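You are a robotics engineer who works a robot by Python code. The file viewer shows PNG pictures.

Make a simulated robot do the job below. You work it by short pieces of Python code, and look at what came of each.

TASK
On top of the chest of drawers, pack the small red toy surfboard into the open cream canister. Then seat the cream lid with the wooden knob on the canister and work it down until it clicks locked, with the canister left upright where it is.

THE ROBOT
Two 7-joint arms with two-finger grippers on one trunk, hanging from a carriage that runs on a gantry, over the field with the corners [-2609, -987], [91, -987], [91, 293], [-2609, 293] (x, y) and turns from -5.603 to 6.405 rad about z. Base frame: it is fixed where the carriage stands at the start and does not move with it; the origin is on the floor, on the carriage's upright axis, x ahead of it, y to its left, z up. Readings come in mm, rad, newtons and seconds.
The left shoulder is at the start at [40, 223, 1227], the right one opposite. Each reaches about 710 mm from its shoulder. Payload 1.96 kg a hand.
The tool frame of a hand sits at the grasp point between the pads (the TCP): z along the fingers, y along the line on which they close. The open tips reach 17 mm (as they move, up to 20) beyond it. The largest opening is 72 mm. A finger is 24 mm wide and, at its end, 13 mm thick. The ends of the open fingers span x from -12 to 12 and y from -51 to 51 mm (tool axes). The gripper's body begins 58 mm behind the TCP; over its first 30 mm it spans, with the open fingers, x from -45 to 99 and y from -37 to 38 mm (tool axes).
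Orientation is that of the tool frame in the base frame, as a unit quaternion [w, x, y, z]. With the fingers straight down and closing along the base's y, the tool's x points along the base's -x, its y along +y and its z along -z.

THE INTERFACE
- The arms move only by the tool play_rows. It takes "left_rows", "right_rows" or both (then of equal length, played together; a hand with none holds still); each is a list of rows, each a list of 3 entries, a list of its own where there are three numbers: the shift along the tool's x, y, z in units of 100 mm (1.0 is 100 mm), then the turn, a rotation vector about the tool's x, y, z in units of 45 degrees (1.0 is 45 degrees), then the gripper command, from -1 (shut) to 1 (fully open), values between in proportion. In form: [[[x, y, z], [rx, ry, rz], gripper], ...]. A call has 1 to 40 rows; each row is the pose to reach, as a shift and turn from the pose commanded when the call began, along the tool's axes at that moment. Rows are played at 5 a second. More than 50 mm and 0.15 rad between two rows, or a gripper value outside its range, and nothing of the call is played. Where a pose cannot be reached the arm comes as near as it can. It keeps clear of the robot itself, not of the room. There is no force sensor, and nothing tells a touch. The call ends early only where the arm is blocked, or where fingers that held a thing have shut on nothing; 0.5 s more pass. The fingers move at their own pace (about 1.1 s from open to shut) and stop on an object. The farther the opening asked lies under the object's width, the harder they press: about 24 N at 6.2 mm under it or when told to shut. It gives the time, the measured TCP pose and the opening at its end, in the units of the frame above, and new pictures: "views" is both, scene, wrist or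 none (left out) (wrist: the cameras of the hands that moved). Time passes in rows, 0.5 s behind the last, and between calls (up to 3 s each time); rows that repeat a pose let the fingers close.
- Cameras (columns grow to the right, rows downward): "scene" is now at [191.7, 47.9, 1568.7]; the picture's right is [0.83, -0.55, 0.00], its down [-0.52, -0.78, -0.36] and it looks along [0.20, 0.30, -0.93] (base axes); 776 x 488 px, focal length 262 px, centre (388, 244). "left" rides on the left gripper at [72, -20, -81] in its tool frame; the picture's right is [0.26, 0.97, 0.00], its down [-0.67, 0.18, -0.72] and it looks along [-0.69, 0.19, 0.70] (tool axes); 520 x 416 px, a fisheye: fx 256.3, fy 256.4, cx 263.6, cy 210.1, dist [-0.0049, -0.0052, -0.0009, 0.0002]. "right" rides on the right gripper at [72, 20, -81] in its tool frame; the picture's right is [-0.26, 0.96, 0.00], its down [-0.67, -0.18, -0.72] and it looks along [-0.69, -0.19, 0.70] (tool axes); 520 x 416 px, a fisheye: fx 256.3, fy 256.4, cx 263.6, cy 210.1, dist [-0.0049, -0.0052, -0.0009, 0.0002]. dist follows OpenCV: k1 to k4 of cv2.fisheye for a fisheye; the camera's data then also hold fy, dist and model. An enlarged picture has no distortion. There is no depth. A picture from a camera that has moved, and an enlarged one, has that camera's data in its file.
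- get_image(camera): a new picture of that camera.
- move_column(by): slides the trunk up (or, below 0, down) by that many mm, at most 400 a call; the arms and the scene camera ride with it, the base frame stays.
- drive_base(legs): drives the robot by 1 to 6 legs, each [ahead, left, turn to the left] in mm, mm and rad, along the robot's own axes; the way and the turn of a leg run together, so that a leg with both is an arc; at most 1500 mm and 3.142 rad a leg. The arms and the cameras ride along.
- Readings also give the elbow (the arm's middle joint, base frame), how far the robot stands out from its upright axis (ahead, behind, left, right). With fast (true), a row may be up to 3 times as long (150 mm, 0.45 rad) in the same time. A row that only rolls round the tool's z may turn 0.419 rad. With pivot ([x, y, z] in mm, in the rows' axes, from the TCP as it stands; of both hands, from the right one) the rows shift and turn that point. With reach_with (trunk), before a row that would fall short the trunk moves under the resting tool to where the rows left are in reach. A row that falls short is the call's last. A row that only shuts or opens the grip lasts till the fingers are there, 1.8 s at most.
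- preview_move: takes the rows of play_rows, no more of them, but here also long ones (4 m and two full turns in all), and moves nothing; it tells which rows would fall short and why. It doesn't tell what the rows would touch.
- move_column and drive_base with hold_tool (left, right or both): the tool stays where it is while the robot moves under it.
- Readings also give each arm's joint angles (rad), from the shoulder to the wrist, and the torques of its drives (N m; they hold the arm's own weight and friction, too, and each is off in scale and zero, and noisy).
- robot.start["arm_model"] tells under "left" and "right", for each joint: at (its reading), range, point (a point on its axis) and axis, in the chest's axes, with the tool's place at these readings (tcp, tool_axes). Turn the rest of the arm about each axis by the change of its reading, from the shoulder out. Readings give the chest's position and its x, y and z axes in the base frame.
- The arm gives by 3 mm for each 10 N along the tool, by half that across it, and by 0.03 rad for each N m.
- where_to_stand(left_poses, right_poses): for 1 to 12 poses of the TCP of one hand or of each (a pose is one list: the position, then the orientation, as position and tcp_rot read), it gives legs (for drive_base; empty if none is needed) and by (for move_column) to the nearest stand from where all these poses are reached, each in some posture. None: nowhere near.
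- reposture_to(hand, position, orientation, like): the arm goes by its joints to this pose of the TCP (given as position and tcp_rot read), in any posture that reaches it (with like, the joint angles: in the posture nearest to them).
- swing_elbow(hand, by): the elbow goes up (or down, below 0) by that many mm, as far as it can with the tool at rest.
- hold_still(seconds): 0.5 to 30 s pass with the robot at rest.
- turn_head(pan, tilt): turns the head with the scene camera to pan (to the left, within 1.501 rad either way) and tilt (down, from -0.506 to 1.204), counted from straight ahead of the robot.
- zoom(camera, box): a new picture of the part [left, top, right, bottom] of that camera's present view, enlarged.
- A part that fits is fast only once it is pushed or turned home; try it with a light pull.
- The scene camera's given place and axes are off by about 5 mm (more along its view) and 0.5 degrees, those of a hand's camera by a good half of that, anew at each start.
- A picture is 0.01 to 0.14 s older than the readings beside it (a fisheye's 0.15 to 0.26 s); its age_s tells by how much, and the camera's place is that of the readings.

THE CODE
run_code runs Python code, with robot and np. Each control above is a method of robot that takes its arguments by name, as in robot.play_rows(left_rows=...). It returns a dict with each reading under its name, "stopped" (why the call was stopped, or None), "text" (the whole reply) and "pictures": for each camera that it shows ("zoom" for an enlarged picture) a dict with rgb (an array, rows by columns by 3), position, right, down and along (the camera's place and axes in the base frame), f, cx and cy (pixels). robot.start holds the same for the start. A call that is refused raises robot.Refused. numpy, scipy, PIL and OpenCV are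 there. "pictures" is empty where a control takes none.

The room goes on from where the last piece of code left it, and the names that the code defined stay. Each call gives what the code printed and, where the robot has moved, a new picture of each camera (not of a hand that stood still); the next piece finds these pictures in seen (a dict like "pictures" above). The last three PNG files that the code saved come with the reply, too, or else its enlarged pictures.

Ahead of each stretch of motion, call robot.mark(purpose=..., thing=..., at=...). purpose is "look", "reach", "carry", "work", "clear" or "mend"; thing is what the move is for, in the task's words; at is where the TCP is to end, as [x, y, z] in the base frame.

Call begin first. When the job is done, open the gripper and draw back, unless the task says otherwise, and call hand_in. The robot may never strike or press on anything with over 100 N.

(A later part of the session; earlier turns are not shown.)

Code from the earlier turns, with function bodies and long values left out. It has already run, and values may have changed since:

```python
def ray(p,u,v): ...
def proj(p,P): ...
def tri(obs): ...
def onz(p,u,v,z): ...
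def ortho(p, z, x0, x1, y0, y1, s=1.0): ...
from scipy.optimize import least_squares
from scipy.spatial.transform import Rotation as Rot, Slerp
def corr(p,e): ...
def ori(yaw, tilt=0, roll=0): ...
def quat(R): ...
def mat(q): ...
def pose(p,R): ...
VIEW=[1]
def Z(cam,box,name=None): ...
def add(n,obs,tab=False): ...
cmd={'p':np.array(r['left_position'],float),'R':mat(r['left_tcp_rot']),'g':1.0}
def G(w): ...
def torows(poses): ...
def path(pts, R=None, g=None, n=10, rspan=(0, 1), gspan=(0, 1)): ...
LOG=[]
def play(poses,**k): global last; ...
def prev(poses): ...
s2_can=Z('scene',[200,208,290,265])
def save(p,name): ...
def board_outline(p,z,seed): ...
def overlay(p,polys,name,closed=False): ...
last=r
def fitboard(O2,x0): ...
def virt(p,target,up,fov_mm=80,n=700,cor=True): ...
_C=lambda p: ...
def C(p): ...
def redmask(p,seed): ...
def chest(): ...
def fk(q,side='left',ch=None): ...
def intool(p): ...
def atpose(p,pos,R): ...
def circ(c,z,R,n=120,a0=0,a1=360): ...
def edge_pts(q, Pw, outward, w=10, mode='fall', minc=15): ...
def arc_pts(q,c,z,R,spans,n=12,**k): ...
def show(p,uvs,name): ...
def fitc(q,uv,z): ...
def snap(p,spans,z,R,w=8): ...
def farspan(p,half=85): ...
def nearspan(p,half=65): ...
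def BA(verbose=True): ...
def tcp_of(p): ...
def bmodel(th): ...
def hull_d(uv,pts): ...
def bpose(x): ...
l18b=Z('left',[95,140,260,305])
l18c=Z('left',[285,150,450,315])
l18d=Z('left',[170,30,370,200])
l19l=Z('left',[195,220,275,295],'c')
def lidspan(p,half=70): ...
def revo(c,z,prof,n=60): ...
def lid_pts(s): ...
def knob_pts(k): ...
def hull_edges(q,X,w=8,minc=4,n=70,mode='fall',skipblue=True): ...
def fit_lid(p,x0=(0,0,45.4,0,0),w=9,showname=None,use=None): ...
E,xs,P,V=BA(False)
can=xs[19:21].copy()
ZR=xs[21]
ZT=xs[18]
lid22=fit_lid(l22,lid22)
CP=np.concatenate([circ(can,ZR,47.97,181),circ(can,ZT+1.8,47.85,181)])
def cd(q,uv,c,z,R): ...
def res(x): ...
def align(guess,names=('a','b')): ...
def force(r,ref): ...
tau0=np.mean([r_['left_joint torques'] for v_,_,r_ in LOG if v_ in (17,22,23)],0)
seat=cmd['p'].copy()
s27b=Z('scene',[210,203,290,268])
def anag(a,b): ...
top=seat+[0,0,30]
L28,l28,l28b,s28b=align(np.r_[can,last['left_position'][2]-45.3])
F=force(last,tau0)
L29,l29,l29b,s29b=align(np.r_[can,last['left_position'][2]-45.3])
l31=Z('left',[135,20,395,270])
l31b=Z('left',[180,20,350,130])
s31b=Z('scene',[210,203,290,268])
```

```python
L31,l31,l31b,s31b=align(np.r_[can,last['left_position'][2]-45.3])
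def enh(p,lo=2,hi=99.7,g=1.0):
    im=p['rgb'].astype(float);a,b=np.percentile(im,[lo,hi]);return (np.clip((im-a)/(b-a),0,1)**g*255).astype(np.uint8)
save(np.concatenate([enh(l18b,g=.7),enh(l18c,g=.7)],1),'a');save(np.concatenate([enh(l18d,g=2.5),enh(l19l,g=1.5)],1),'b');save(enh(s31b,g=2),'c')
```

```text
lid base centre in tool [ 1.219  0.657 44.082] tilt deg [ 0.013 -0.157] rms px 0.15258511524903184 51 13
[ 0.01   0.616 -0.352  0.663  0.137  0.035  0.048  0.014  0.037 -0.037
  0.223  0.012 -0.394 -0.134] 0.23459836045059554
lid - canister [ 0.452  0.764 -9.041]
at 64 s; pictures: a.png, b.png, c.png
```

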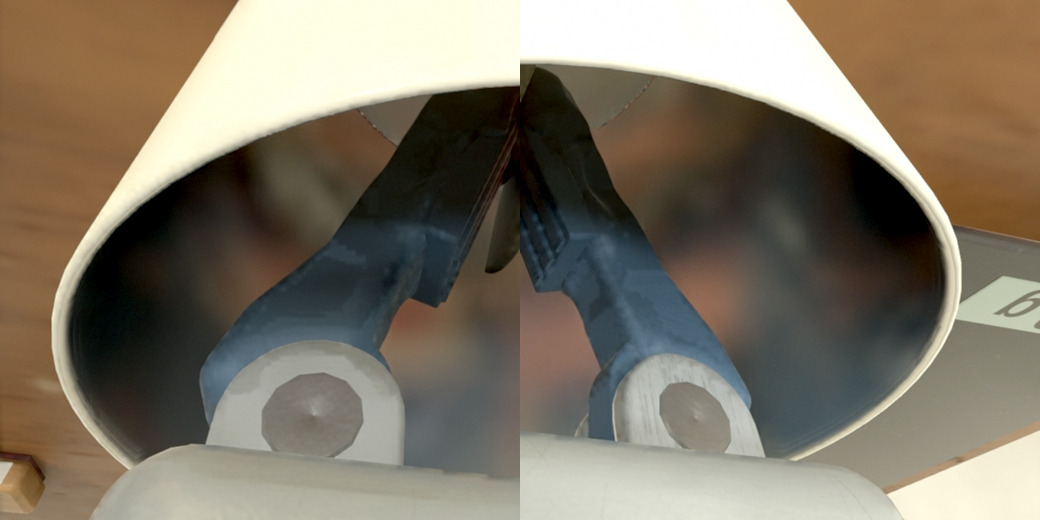

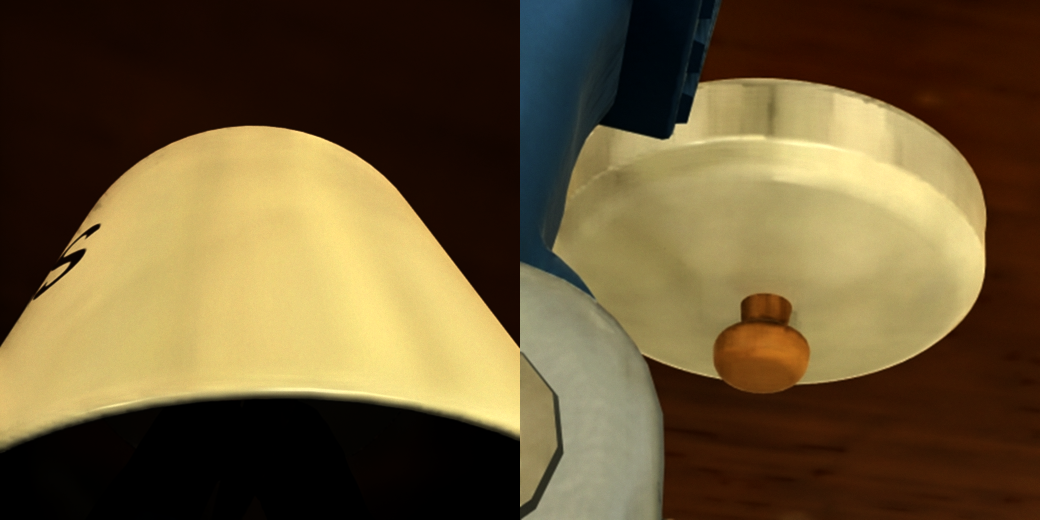

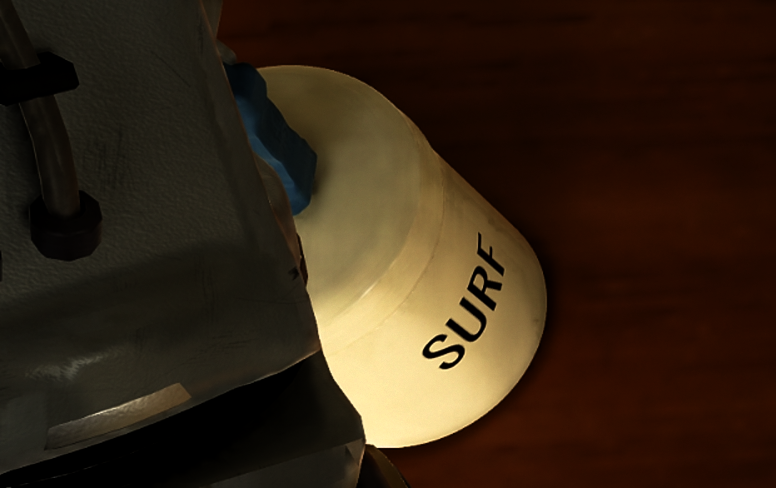

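```python
for v_,c_,r_ in LOG:
    if v_>=17 and v_ not in (20,21): print(v_,force(r_,tau0).round(1),end='; ')
print()
top=seat+[0,0,44]
robot.mark(purpose='mend',thing='cream lid with the wooden knob',at=seat.tolist())
save_cmd=dict(cmd);ps=path([top],n=5);cmd['p']=top;ps+=path([seat+[0,-0.2,9]],n=6);cmd.update(save_cmd)
r=play(ps)
F=force(last,tau0);print('force on tool',F)
if F[2]<7:
    robot.mark(purpose='work',thing='cream lid with the wooden knob',at=seat.tolist())
    r=play(path([seat+[0,-0.2,-10.5]],n=6));print(fk(last['left_joint angles'])[0]);print('force on tool',force(last,tau0))
L33,l33,l33b,s33b=align(np.r_[can,last['left_position'][2]-45.3]);save(s33b,'c')
```

```text
17 [ 0.7  0.3 -2. ]; 18 [ 2.8  2.7 -8.2]; 19 [-0.2  2.  -4.5]; 22 [ 0.5 -0.4  0.3]; 23 [-1.1  0.1  1.7]; 24 [0.6 0.8 0.1]; 25 [-3.2  0.3 21.5]; 26 [2.  2.3 0.9]; 27 [ 1.4  2.4 -5.3]; 28 [-0.2  1.5 -2.9]; 29 [ 0.5  0.6 -0.7]; 30 [-4.8 -2.  29.4]; 31 [ 0.6  1.6 -5.1]; 
t: 66.2
view 32 cmd [501.2 484.8 935.4] meas [499.8, 484.4, 934.2] diff [-1.4 -0.4 -1.2] rot err deg [-0.115  0.     0.   ] w 17.2
q [2.655, 0.442, -1.735, 2.419, -0.583, -0.312, -0.503] tau [1.07, -7.2, -2.42, -2.22, 0.09, -0.2, -0.07] elbow [465.2, 339.1, 1327.2] chest [84.3, 280.4, 1127.3]
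force on tool [ 0.92   0.735 -0.098]
t: 67.6
view 33 cmd [501.2 484.8 915.9] meas [500.5, 485.3, 924.9] diff [-0.7  0.5  9. ] rot err deg [-0.114  0.115  0.   ] w 17.2
q [2.651, 0.476, -1.712, 2.414, -0.574, -0.278, -0.499] tau [1.87, -1.62, 1.28, -1.16, -0.35, 1.17, -0.07] elbow [474.2, 342.5, 1321.7] chest [85.3, 280.5, 1128.6]
[500.333 484.685 927.2  ]
force on tool [-5.272 -0.096 33.083]
lid base centre in tool [ 1.207  0.66  44.105] tilt deg [ 0.015 -0.153] rms px 0.19246265308002108 51 13
[-0.058  0.08   1.028  0.793  0.27   0.064  0.108  0.002  0.06  -0.02
  0.428  0.009 -0.436 -0.188] 0.19867398849622653
lid - canister [  0.486   0.271 -14.137]
at 68 s; pictures: scene, left, b.png, a.png, c.png
```

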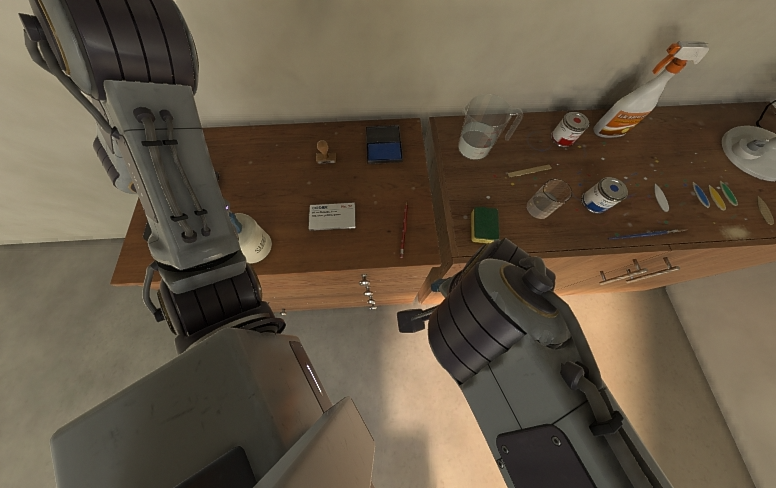

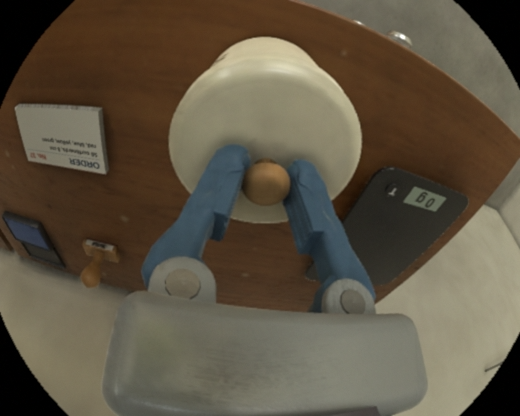

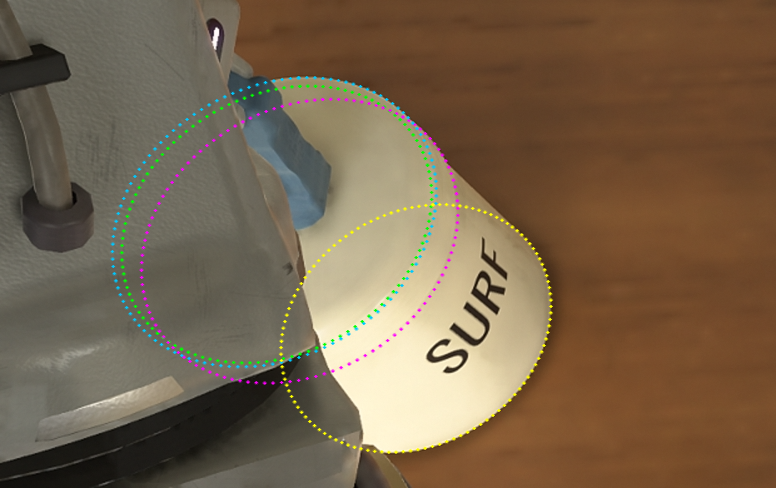

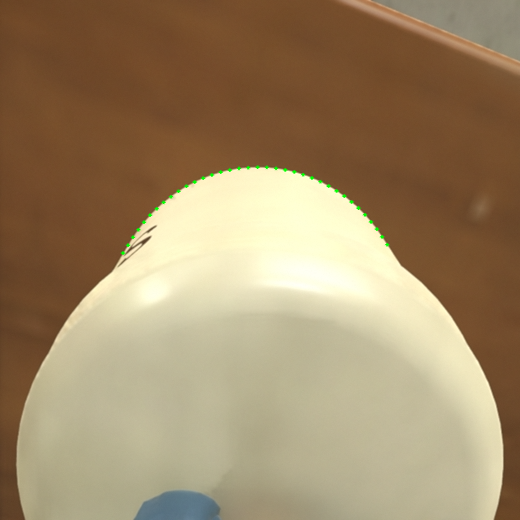

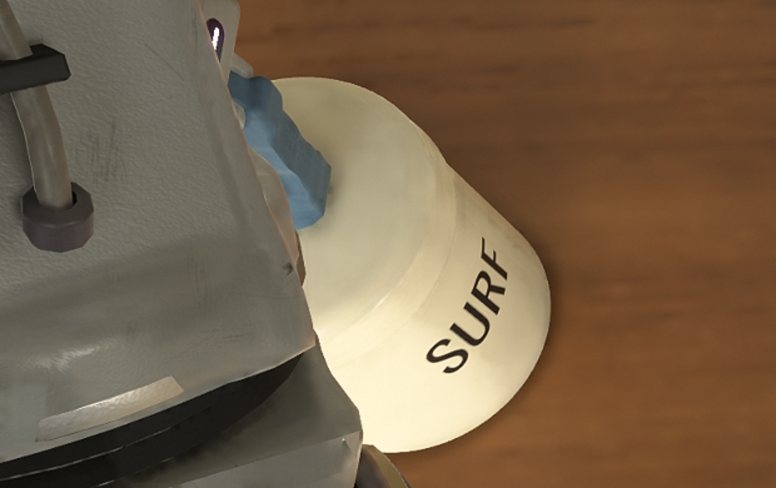

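```python
for k in range(3):
    r=play([(cmd['p']+[0,0,-1.1],cmd['R'],-1),(cmd['p']+[0,0,-2.2],cmd['R'],-1)])
    print(fk(last['left_joint angles'])[0]);F=force(last,tau0);print('force on tool',F)
    L34,l34,l34b,s34b=align(np.r_[can,ZR-14.5])
    if r['stopped'] or L34[2]<ZR-15 or F[2]>55: break
save(s34b,'c')
```

```text
STOPPED t: 68.4
left_position: [500.3, 485.1, 925.0]
left_tcp_rot: [0.0, 0.001, 1.0, 0.001]
left_gripper_width: 17.2
left_joint angles: [2.651, 0.469, -1.716, 2.416, -0.576, -0.281, -0.501]
left_joint torques: [1.11, -6.9, -1.92, -1.47, -0.17, -0.29, -0.12]
left_elbow: [469.7, 342.1, 1324.0]
right_position: [270.4, 30.3, 1059.0]
right_tcp_rot: [0.001, 0.499, 0.867, 0.0]
right_gripper_width: 72.2
right_joint angles: [2.484, -0.098, 1.222, 1.635, 1.028, -0.874, 0.246]
right_joint torques: [9.3, 6.43, 2.92, -4.3, 0.07, -0.09, -0.02]
right_elbow: [37.7, 15.0, 1325.9]
left joints allow a turn about the tool's z of: [2.443, -3.491]
trunk travel left (down, up): [-450.0, 390.0]
robot x, y, heading: [85.6, 279.1, -1.044]
stands out: [354.0, 94.0, 509.0, 278.0]
chest position: [84.6, 280.6, 1127.3]
chest axes: [[0.5006, -0.8657, -0.0001], [0.8657, 0.5006, 0.0003], [-0.0002, -0.0002, 1.0]]
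head pan, tilt: [0.984, 1.197]
stopped in row 2 (left hand): the arm was blocked; the commanded pose is now the measured one
t: 68.4
view 34 cmd [501.2 484.8 913.7] meas [500.3, 485.1, 925.0] diff [-0.9  0.3 11.3] rot err deg [-0. -0.  0.] w 17.2
q [2.651, 0.469, -1.716, 2.416, -0.576, -0.281, -0.501] tau [1.11, -6.9, -1.92, -1.47, -0.17, -0.29, -0.12] elbow [469.7, 342.1, 1324.0] chest [84.6, 280.6, 1127.3]
[499.849 484.676 927.279]
force on tool [1.756 2.241 0.753]
lid base centre in tool [ 1.202  0.658 44.046] tilt deg [ 0.035 -0.181] rms px 0.1627733599363239 51 13
[-0.159 -0.011  0.519  0.663  0.214  0.032  0.104  0.008  0.062 -0.055
  0.418  0.007 -0.373 -0.145] 0.21166027830177775
lid - canister [  0.318   0.142 -13.918]
at 68 s; pictures: scene, b.png, a.png, c.png
```

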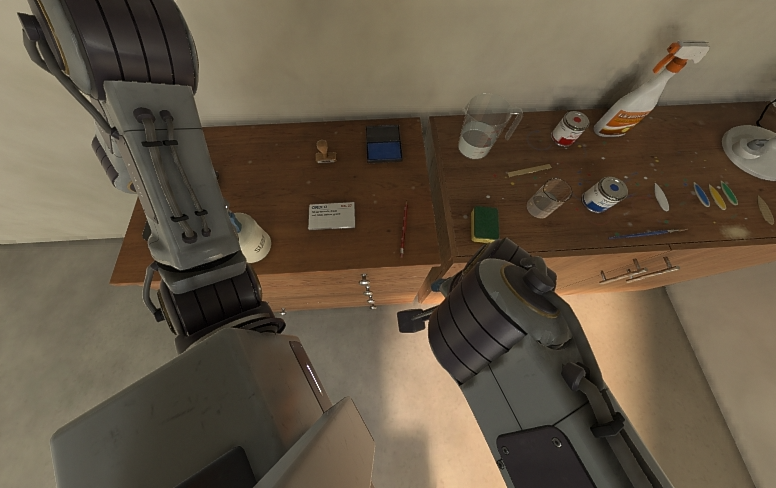

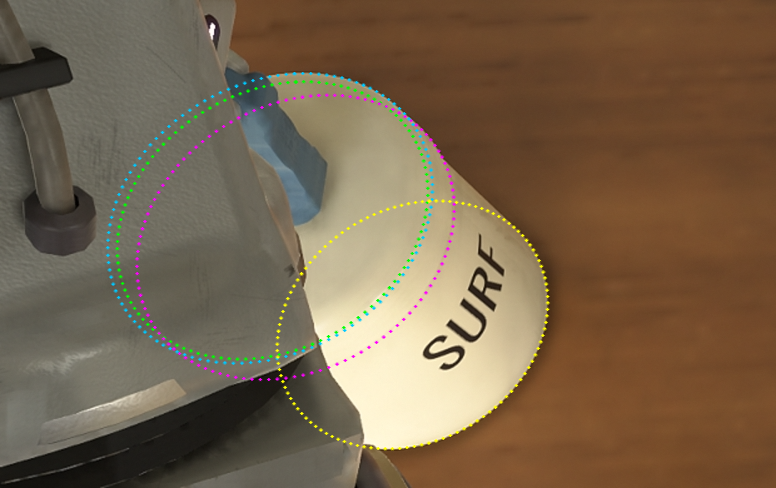

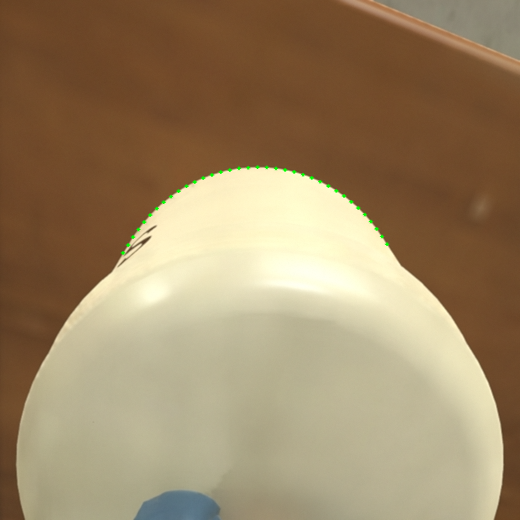

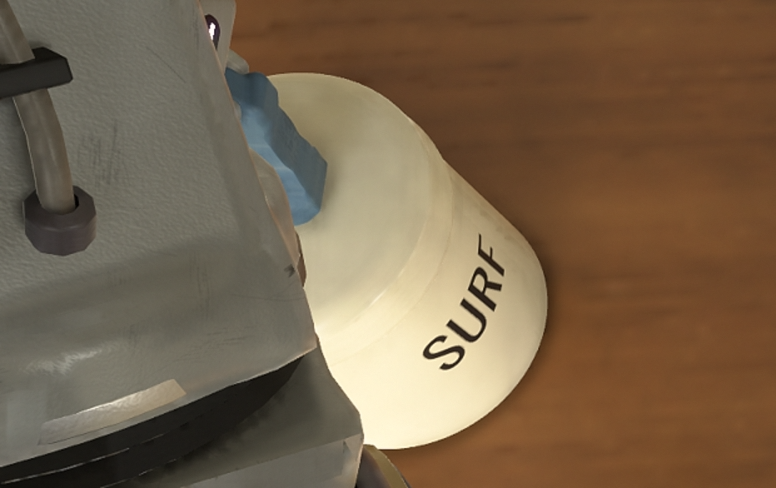

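```python
cmd['p']=np.array([500.5,485.0,926.4]);cmd['R']=mat(last['left_tcp_rot']);Rc=cmd['R'].copy();seat=cmd['p'].copy()
axis=seat+Rc@[1.2,0.66,0]
def turned(a,dz):
    Q=Rot.from_euler('z',-a,degrees=True).as_matrix();return (axis+Q@(seat-axis)+[0,0,dz],Q@Rc,-1)
robot.mark(purpose='work',thing='cream lid with the wooden knob',at=seat.tolist())
r=play([turned(a,-0.8) for a in (2,7,13,18,20)])
print(fk(last['left_joint angles'])[0]);F=force(last,tau0);print('force on tool',F)
L35,l35,l35b,s35b=align(np.r_[can,ZR-14]);save(s35b,'c');save(anag(l34b,l35b),'a');save(anag(s34b,s35b),'b')
```

```text
t: 69.9
view 35 cmd [500.201 484.63  925.6  ] meas [500.2, 483.8, 925.0] diff [-0.001 -0.83  -0.6  ] rot err deg [-0.148 -0.186 -0.034] w 17.2
q [2.634, 0.475, -1.716, 2.417, -0.595, -0.272, -0.848] tau [1.5, -7.24, -2.62, -1.72, -0.02, -0.19, -0.12] elbow [473.5, 342.5, 1319.8] chest [84.2, 280.2, 1125.5]
[499.611 483.852 924.184]
force on tool [ 1.866  1.694 -1.529]
lid base centre in tool [ 1.256  0.658 44.085] tilt deg [ 0.03  -0.043] rms px 0.11311155011006235 51 14
[-0.842 -0.6   -0.478  0.765  0.593  0.152  0.127 -0.044  0.042  0.152
  0.53   0.011 -0.337 -0.299] 0.21027982752972518
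lid - canister [ -0.378  -0.345 -14.436]
at 70 s; pictures: scene, left, c.png, a.png, b.png
```

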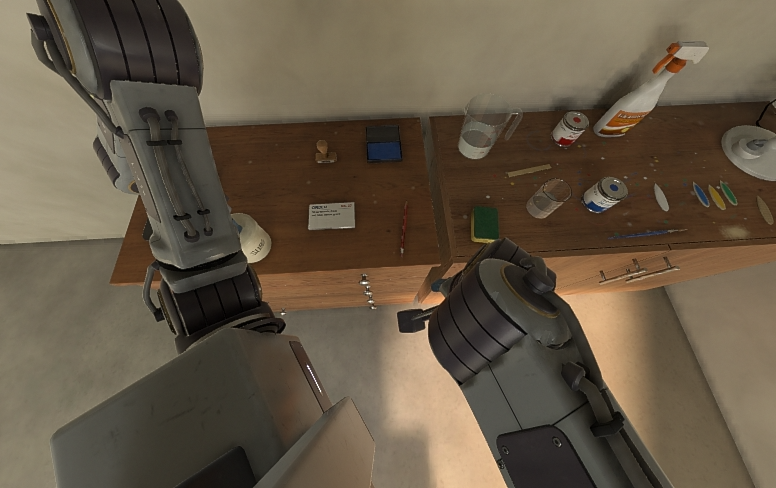

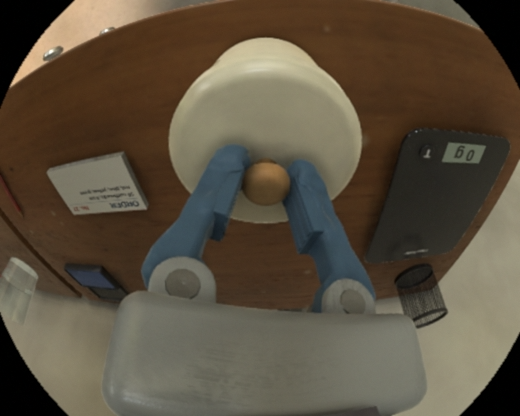

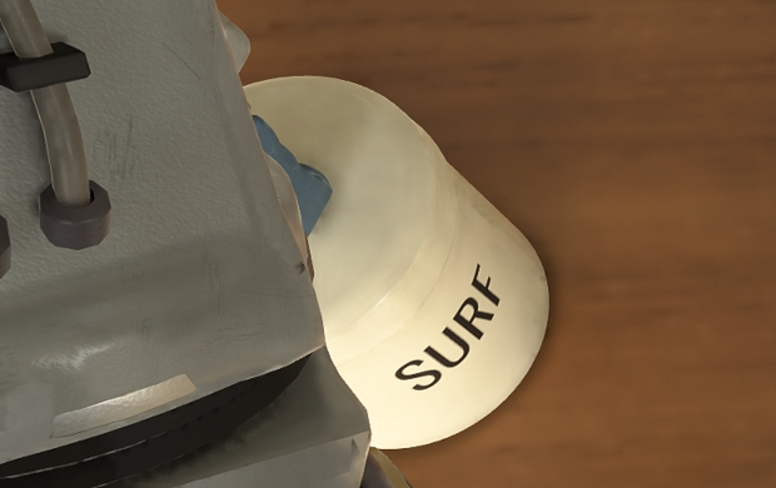

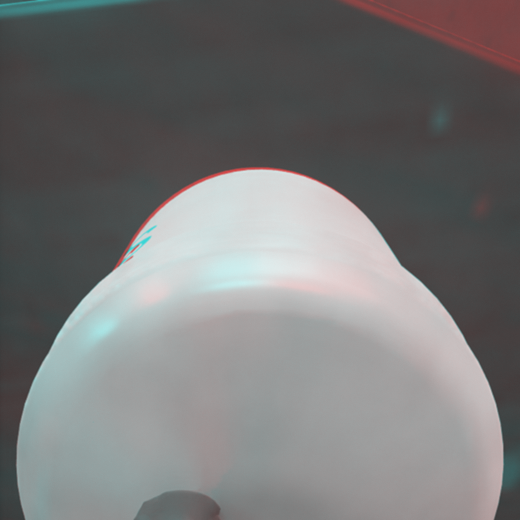

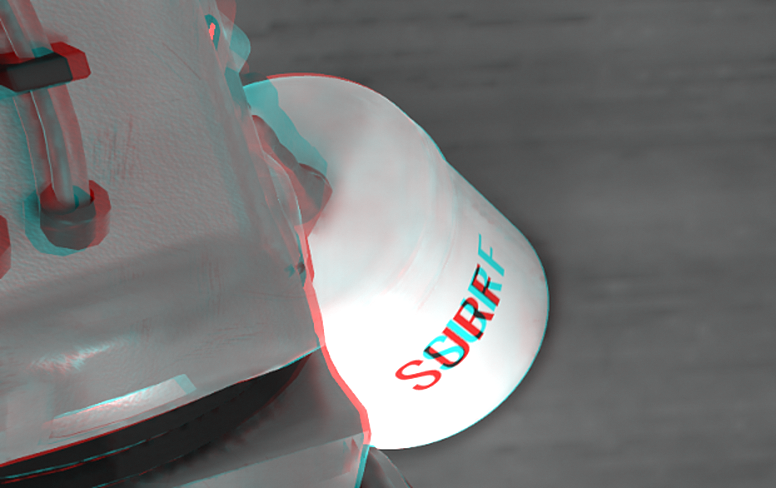

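```python
def text_angle(sb,uv):
    q=corr(sb,E['scene']);q['cam']='virt'
    e=[t for t in hull_edges(q,CP,n=140,w=12,skipblue=False) if t[0]>455 or (t[0]>390 and t[1]>400)]
    f=least_squares(lambda x:hull_d(proj(q,CP+[x[0],x[1],0]),e),[.01,.01],loss='soft_l1');c=can+f.x
    o,d=ray(q,*uv);oo=o[:2]-c;A=d[:2]@d[:2];B=oo@d[:2];t=(-B-np.sqrt(B*B-A*(oo@oo-48**2)))/A;X=o+t*d
    return np.degrees(np.arctan2(X[1]-c[1],X[0]-c[0])),X[2],c
print(text_angle(s34b,(481,235)),text_angle(s35b,(479,265)),text_angle(s2_can,(535,218)))
r=play([turned(20,dz) for dz in (-2.5,-5,-7,-8)])
print(fk(last['left_joint angles'])[0]);F=force(last,tau0);print('force on tool',F)
L36,l36,l36b,s36b=align(np.r_[can,ZR-15]);save(s36b,'c');save(anag(l35b,l36b),'a');save(anag(s35b,s36b),'b')
```

```text
(np.float64(-81.1586365600804), np.float64(856.6883934814823), array([498.768, 485.492])) (np.float64(-94.74161467257383), np.float64(857.6036843738325), array([498.62 , 484.898])) (np.float64(-81.2068626991545), np.float64(857.3636698971233), array([500.18, 485.83]))
t: 71.0
view 36 cmd [500.201 484.63  918.4  ] meas [500.3, 483.9, 924.9] diff [ 0.099 -0.73   6.5  ] rot err deg [-0.148 -0.186 -0.034] w 17.2
q [2.634, 0.478, -1.716, 2.417, -0.595, -0.272, -0.85] tau [1.49, -3.01, -0.65, -1.29, 0.26, 0.48, -0.1] elbow [473.5, 342.5, 1319.8] chest [85.4, 279.8, 1128.0]
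[500.29  483.522 926.341]
force on tool [-1.517 -1.309 22.118]
lid base centre in tool [ 1.257  0.657 44.085] tilt deg [ 0.044 -0.049] rms px 0.1141985905184697 51 14
[-0.783 -0.573  0.528  0.717  0.557  0.13   0.119 -0.016  0.055  0.031
  0.501  0.006 -0.328 -0.287] 0.20606702242485073
lid - canister [ -0.336  -0.302 -14.418]
at 71 s; pictures: scene, c.png, a.png, b.png
```

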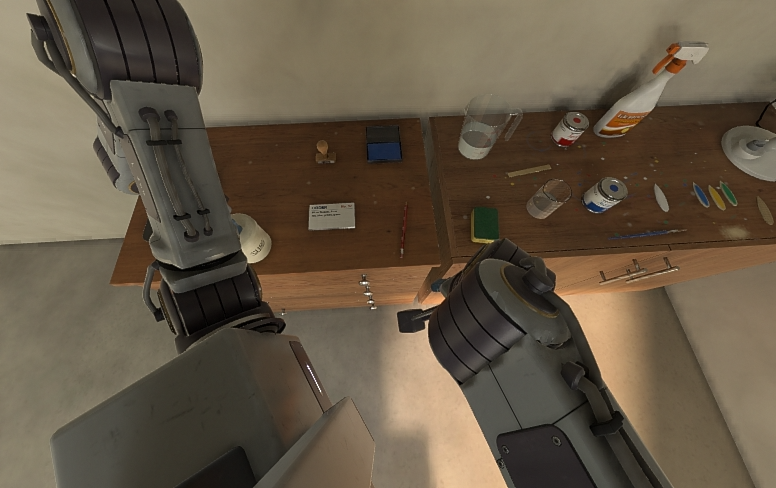

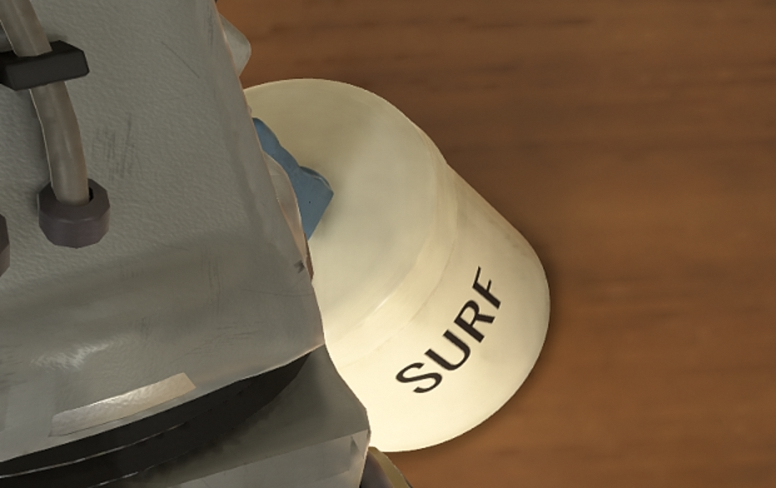

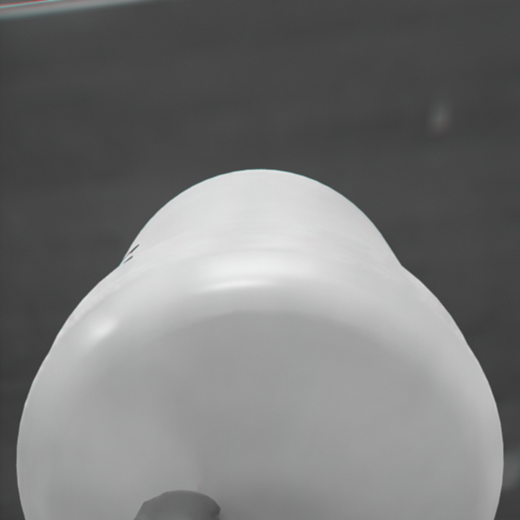

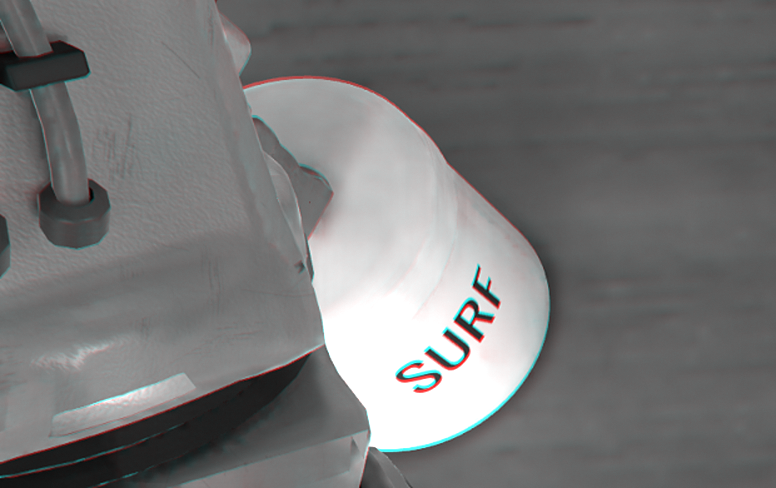

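```python
def full():
    p=robot.get_image(camera='left')['pictures']['left'];p.update(cam='left',view=VIEW[0]);return p
f36=full();k36=Z('left',[235,150,297,212]);w36=[Z('left',[30,130,170,240]),Z('left',[370,110,515,270])]
r=play([turned(a,dz) for a,dz in ((21,-6.5),(25,-5.5),(30,-5.5),(34,-5.5))])
print(fk(last['left_joint angles'])[0]);F=force(last,tau0);print('force on tool',F)
L37,l37,l37b,s37b=align(np.r_[can,ZR-15]);save(s37b,'c');save(anag(s36b,s37b),'b')
f37=full();k37=Z('left',[235,150,297,212]);w37=[Z('left',[30,150,170,290]),Z('left',[360,80,505,250])]
save(np.concatenate([k36['rgb'],k37['rgb'],anag(l36b,l37b)],1),'a')
```

```text
t: 72.3
view 37 cmd [499.925 484.443 920.9  ] meas [500.4, 484.0, 925.0] diff [ 0.475 -0.443  4.1  ] rot err deg [-0.095  0.064  0.398] w 17.2
q [2.621, 0.478, -1.717, 2.419, -0.607, -0.271, -1.082] tau [0.97, -3.97, -1.05, -0.59, 0.08, -0.16, -0.29] elbow [475.0, 339.7, 1321.2] chest [85.6, 280.0, 1127.8]
[499.979 483.499 926.269]
force on tool [ 1.746  0.371 14.58 ]
lid base centre in tool [ 1.192  0.655 44.076] tilt deg [ 0.052 -0.152] rms px 0.1812429881038895 51 14
[-0.482 -0.364  0.43   0.608  0.415  0.1    0.013  0.073  0.049 -0.342
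  0.092  0.003 -0.316 -0.237] 0.20055664632902748
lid - canister [ -0.153  -0.054 -14.52 ]
at 72 s; pictures: scene, left, c.png, b.png, a.png
```

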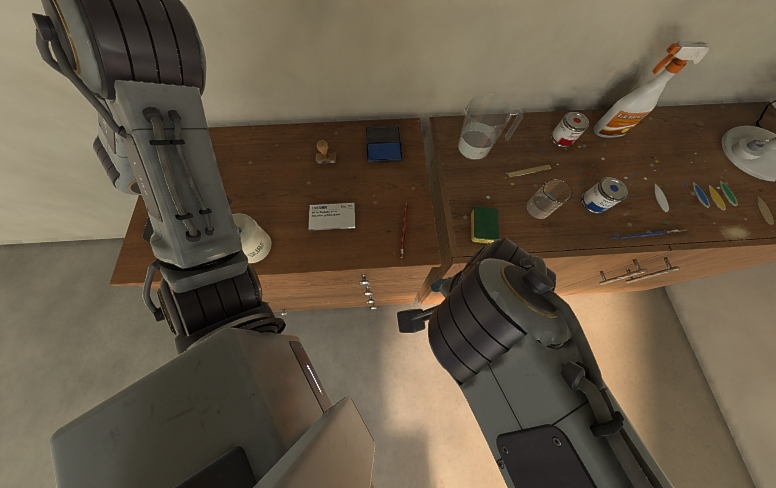

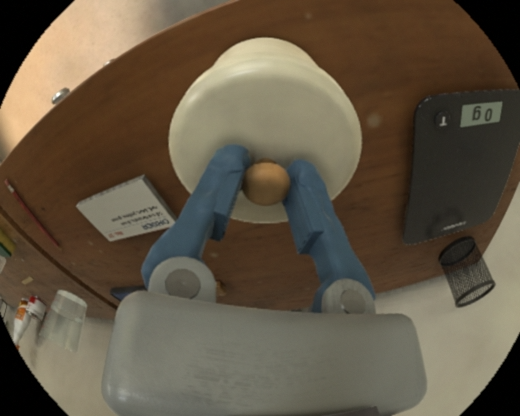

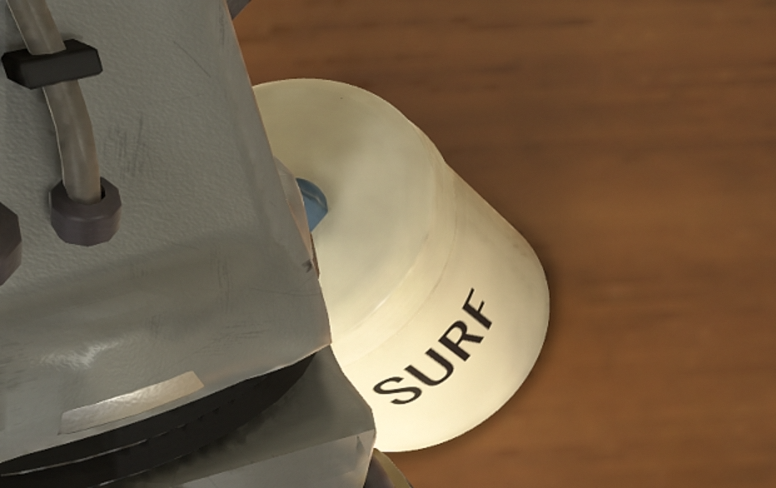

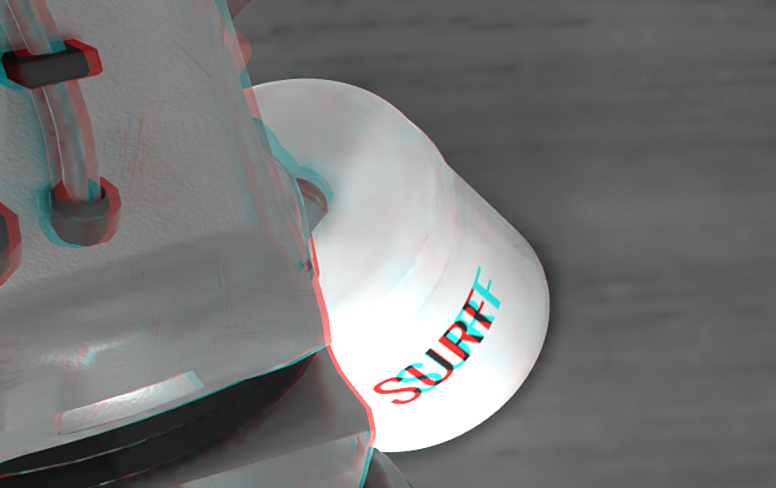

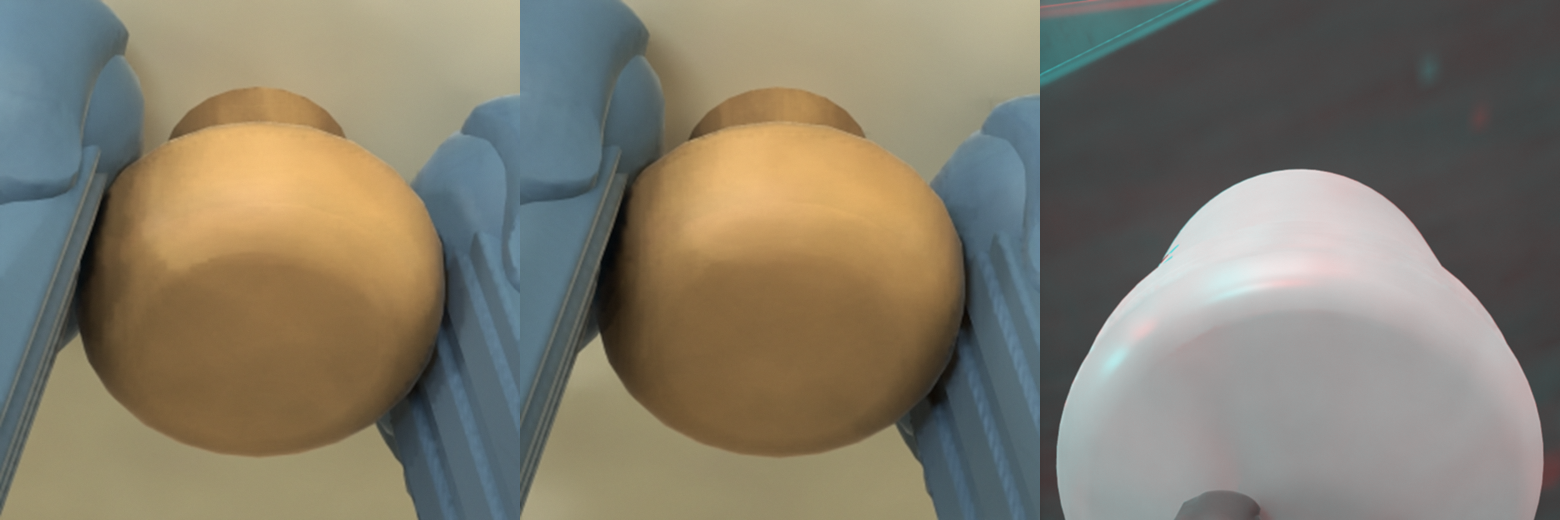

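```python
print(text_angle(s37b,(471,290)))
robot.mark(purpose='work',thing='cream lid with the wooden knob',at=(seat+[0,0,4]).tolist())
r=play([turned(34,dz) for dz in (-3.5,-1,0.5,2,3.3,4)])
print(fk(last['left_joint angles'])[0]);F=force(last,tau0);print('force on tool',F)
L38,l38,l38b,s38b=align(np.r_[can,ZR-11]);save(s38b,'c');save(anag(s37b,s38b),'b');save(anag(l37b,l38b),'a')
```

```text
(np.float64(-104.72373624039126), np.float64(858.6557945076975), array([498.844, 485.178]))
t: 73.7
view 38 cmd [499.925 484.443 930.4  ] meas [497.0, 483.4, 929.0] diff [-2.925 -1.043 -1.4  ] rot err deg [-0.205  0.098  0.035] w 17.2
q [2.621, 0.461, -1.728, 2.424, -0.611, -0.286, -1.093] tau [2.01, -7.96, -2.93, -2.25, -0.15, -0.27, -0.07] elbow [470.8, 337.0, 1319.1] chest [84.8, 279.7, 1126.4]
[498.361 483.007 928.727]
force on tool [ 1.114  2.258 -4.695]
lid base centre in tool [ 1.2    0.644 44.073] tilt deg [ 0.089 -0.147] rms px 0.17726413020972132 51 14
[-0.725 -0.651 -0.025  1.885  0.65   0.222  0.086  0.023  0.062 -0.125
  0.42   0.006 -0.502 -0.317] 0.23911146162639435
lid - canister [ -0.137  -0.311 -10.962]
at 74 s; pictures: scene, left, c.png, b.png, a.png
```

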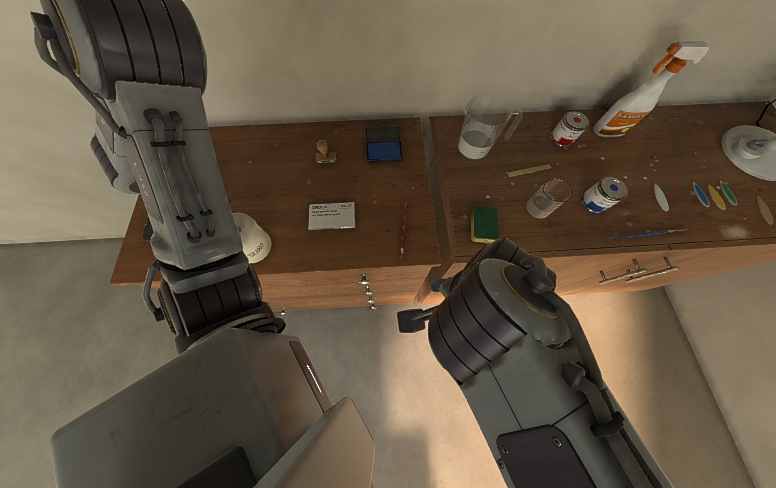

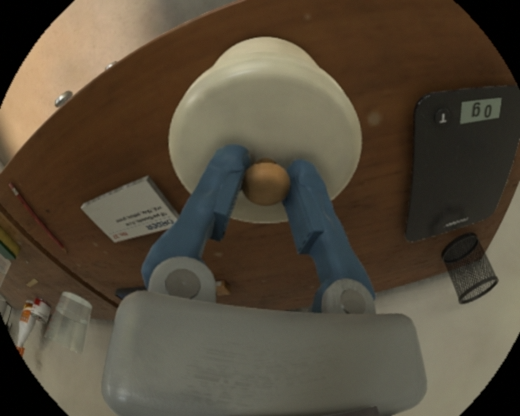

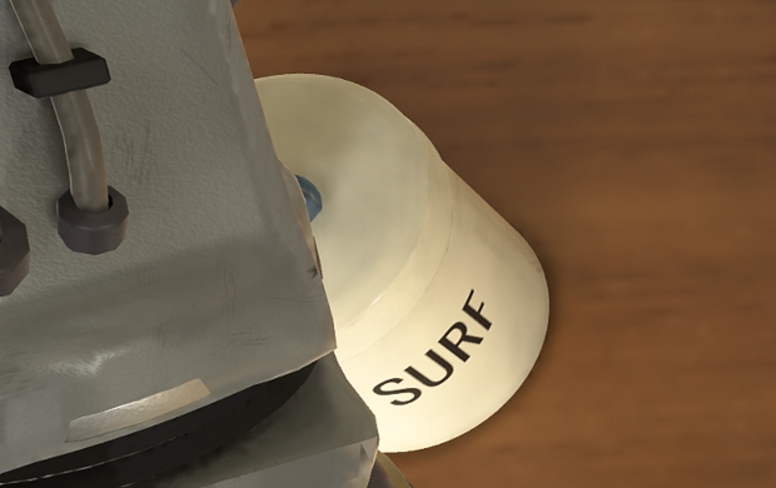

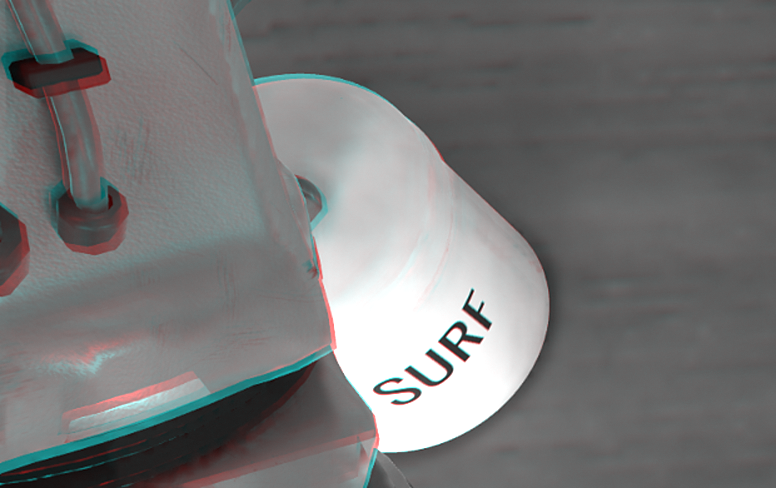

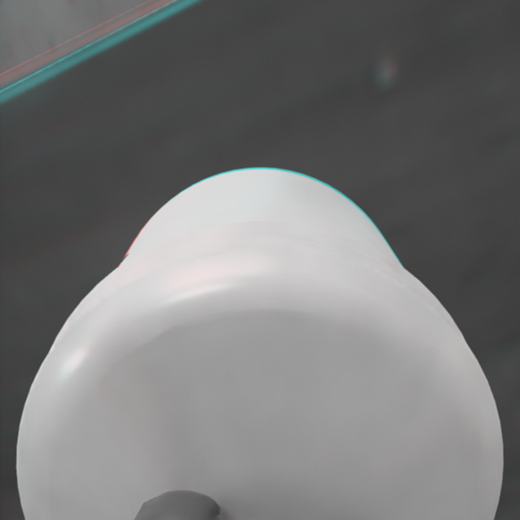

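```python
robot.mark(purpose='mend',thing='cream lid with the wooden knob',at=seat.tolist())
ps=[turned(a,dz) for a,dz in ((34,7),(34,14),(32,23),(25,31),(16,36),(7,35),(1,30),(0,23),(0,18))]
r=play(ps)
L39,l39,l39b,s39b=align(np.r_[can,ZR+3]);save(s39b,'c')
```

```text
Traceback (most recent call last):
  File "code75", line 4, in <module>
    r=play(ps)
  File "code13", line 31, in play
    r=robot.play_rows(left_rows=torows(poses),**k); last=r; VIEW[0]+=1
Refused: row 5 steps farther than a row can; nothing moved
at 74 s; pictures: scene
```

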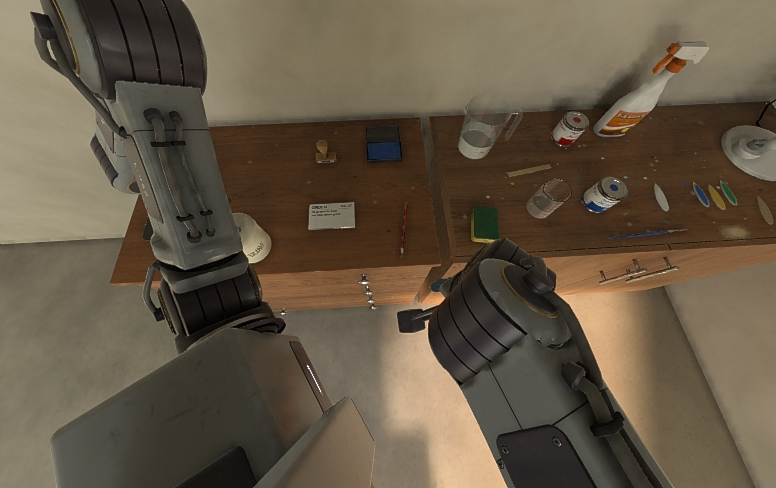

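```python
ps=[turned(a,dz) for a,dz in ((34,7),(33,14),(29,23),(22,31),(14,36),(7,35),(2,30),(0,23),(0,18))]
r=play(ps)
L39,l39,l39b,s39b=align(np.r_[can,ZR+3]);save(s39b,'c')
```

```text
t: 76.0
view 39 cmd [500.5 485.  944.4] meas [499.9, 483.8, 944.7] diff [-0.6 -1.2  0.3] rot err deg [0.    0.115 0.   ] w 17.2
q [2.662, 0.401, -1.756, 2.417, -0.583, -0.361, -0.499] tau [1.38, -7.14, -2.34, -2.52, 0.01, -0.01, -0.06] elbow [458.8, 331.4, 1332.2] chest [84.7, 279.6, 1126.5]
lid base centre in tool [ 1.219  0.672 44.069] tilt deg [ 0.015 -0.156] rms px 0.18223081849770395 51 13
[ 0.624  0.186  2.042  1.64   0.62   0.25   0.05  -0.008  0.026 -0.029
  0.189  0.004 -0.832 -0.397] 0.2382821809520364
lid - canister [1.506 0.576 5.068]
at 76 s; pictures: scene, left, b.png, a.png, c.png
```

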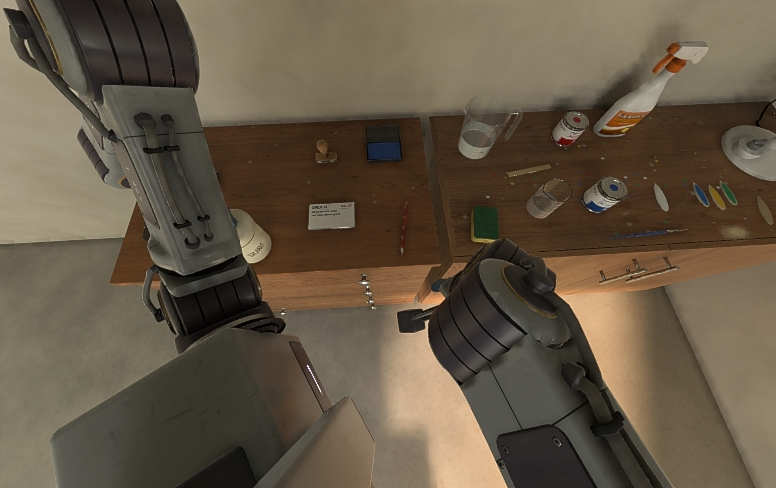

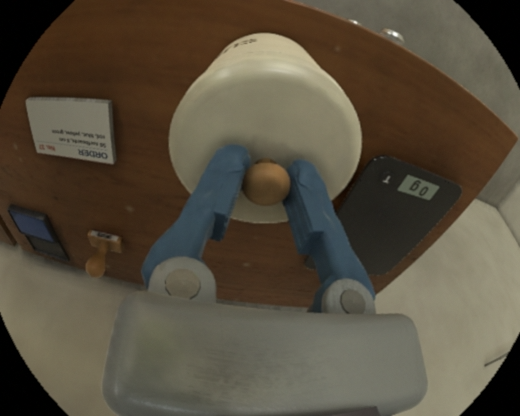

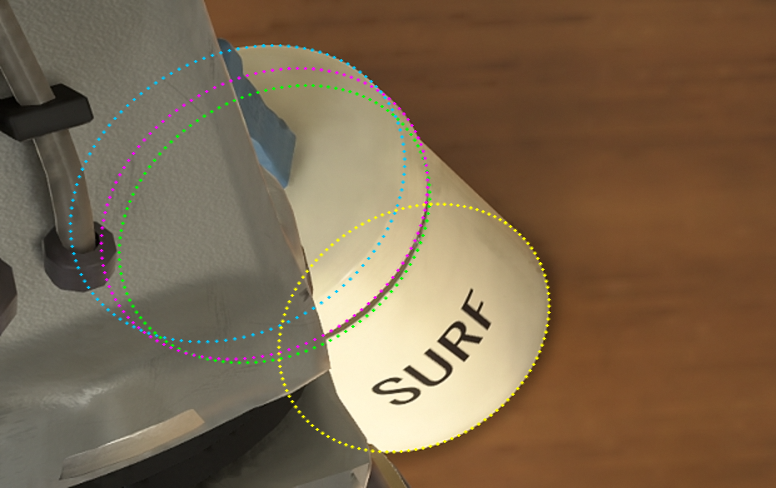

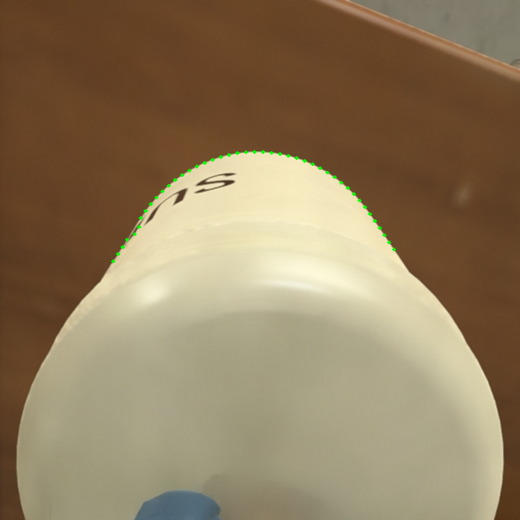

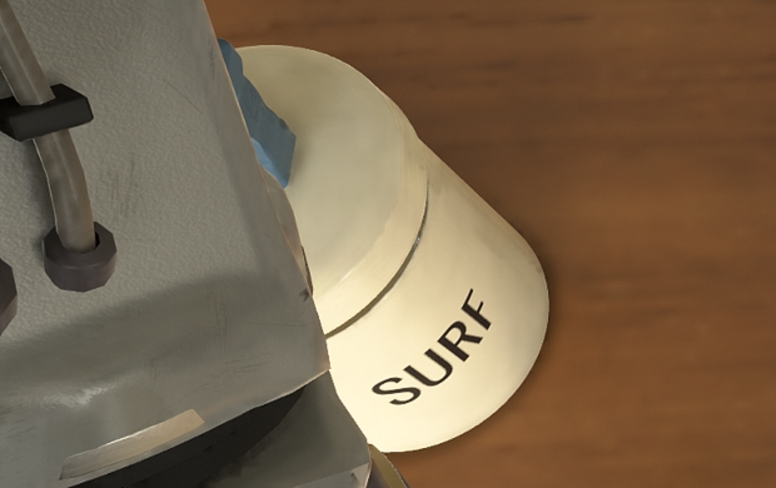

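```python
can=can+[-2.0,-0.9]
CP=np.concatenate([circ(can,ZR,47.97,181),circ(can,ZT+1.8,47.85,181)])
seat=seat+[-1.5,-0.5,0];axis=seat+Rc@[1.2,0.66,0]
robot.mark(purpose='work',thing='cream lid with the wooden knob',at=seat.tolist())
r=play([turned(0,dz) for dz in (16.5,14,11,7,2.5,-1.5)])
F=force(last,tau0);print(fk(last['left_joint angles'])[0],'force on tool',F)
L40,l40,l40b,s40b=align(np.r_[can,ZR-14])
if not r['stopped'] and L40[2]<ZR-13:
    r=play([turned(0,-19.5)])
    F=force(last,tau0);print(fk(last['left_joint angles'])[0],'force on tool',F)
    L41,l41,l41b,s41b=align(np.r_[can,ZR-15]);save(s41b,'c');save(anag(s40b,s41b),'b');save(anag(l40b,l41b),'a')
```

```text
t: 77.6
view 40 cmd [499.  484.5 924.9] meas [499.1, 483.1, 927.1] diff [ 0.1 -1.4  2.2] rot err deg [-0.114  0.115  0.   ] w 17.2
q [2.653, 0.469, -1.71, 2.416, -0.571, -0.281, -0.499] tau [2.08, -6.42, -1.85, -2.16, -0.23, 0.32, -0.08] elbow [470.1, 342.0, 1322.7] chest [84.7, 279.7, 1126.6]
[499.983 482.766 925.848] force on tool [-1.254  1.442  5.358]
lid base centre in tool [ 1.223  0.672 44.081] tilt deg [ 0.042 -0.102] rms px 0.19129367393543362 51 13
[-0.521 -0.504  0.703  0.466  0.572  0.108  0.145 -0.054  0.043  0.212
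  0.586  0.006 -0.251 -0.3  ] 0.18853605761838896
lid - canister [ -0.125  -0.258 -13.255]
STOPPED t: 78.4
left_position: [499.0, 483.0, 927.1]
left_tcp_rot: [-0.001, 0.001, 1.0, 0.0]
left_gripper_width: 17.2
left_joint angles: [2.653, 0.469, -1.714, 2.419, -0.571, -0.281, -0.503]
left_joint torques: [1.19, -6.65, -2.64, -2.04, 0.28, -0.25, -0.12]
left_elbow: [470.1, 342.0, 1322.7]
right_position: [269.8, 30.5, 1060.4]
right_tcp_rot: [0.001, 0.499, 0.867, 0.0]
right_gripper_width: 72.2
right_joint angles: [2.482, -0.098, 1.222, 1.635, 1.028, -0.873, 0.248]
right_joint torques: [9.25, 6.23, 2.79, -4.28, 0.01, -0.04, 0.02]
right_elbow: [39.8, 14.8, 1322.7]
left joints allow a turn about the tool's z of: [2.443, -3.491]
trunk travel left (down, up): [-451.0, 389.0]
robot x, y, heading: [85.5, 279.1, -1.044]
stands out: [355.0, 94.0, 508.0, 278.0]
chest position: [85.1, 279.5, 1126.2]
chest axes: [[0.5006, -0.8657, 0.0002], [0.8657, 0.5006, 0.0001], [-0.0002, 0.0001, 1.0]]
head pan, tilt: [0.984, 1.197]
stopped in row 1 (left hand): the arm was blocked; the commanded pose is now the measured one
t: 78.4
view 41 cmd [499.  484.5 906.9] meas [499.0, 483.0, 927.1] diff [ 0.  -1.5 20.2] rot err deg [-0.114  0.115  0.   ] w 17.2
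q [2.653, 0.469, -1.714, 2.419, -0.571, -0.281, -0.503] tau [1.19, -6.65, -2.64, -2.04, 0.28, -0.25, -0.12] elbow [470.1, 342.0, 1322.7] chest [85.1, 279.5, 1126.2]
[499.117 483.056 925.587] force on tool [1.426 0.051 1.559]
lid base centre in tool [ 1.219  0.671 44.032] tilt deg [ 0.065 -0.136] rms px 0.19562288075323409 51 13
[-0.166 -0.15   1.046  0.417  0.599  0.091  0.154 -0.028  0.061  0.125
  0.581  0.006 -0.255 -0.347] 0.1862149656573812
lid - canister [  0.244   0.17  -13.892]
at 78 s; pictures: scene, left, c.png, b.png, a.png
```

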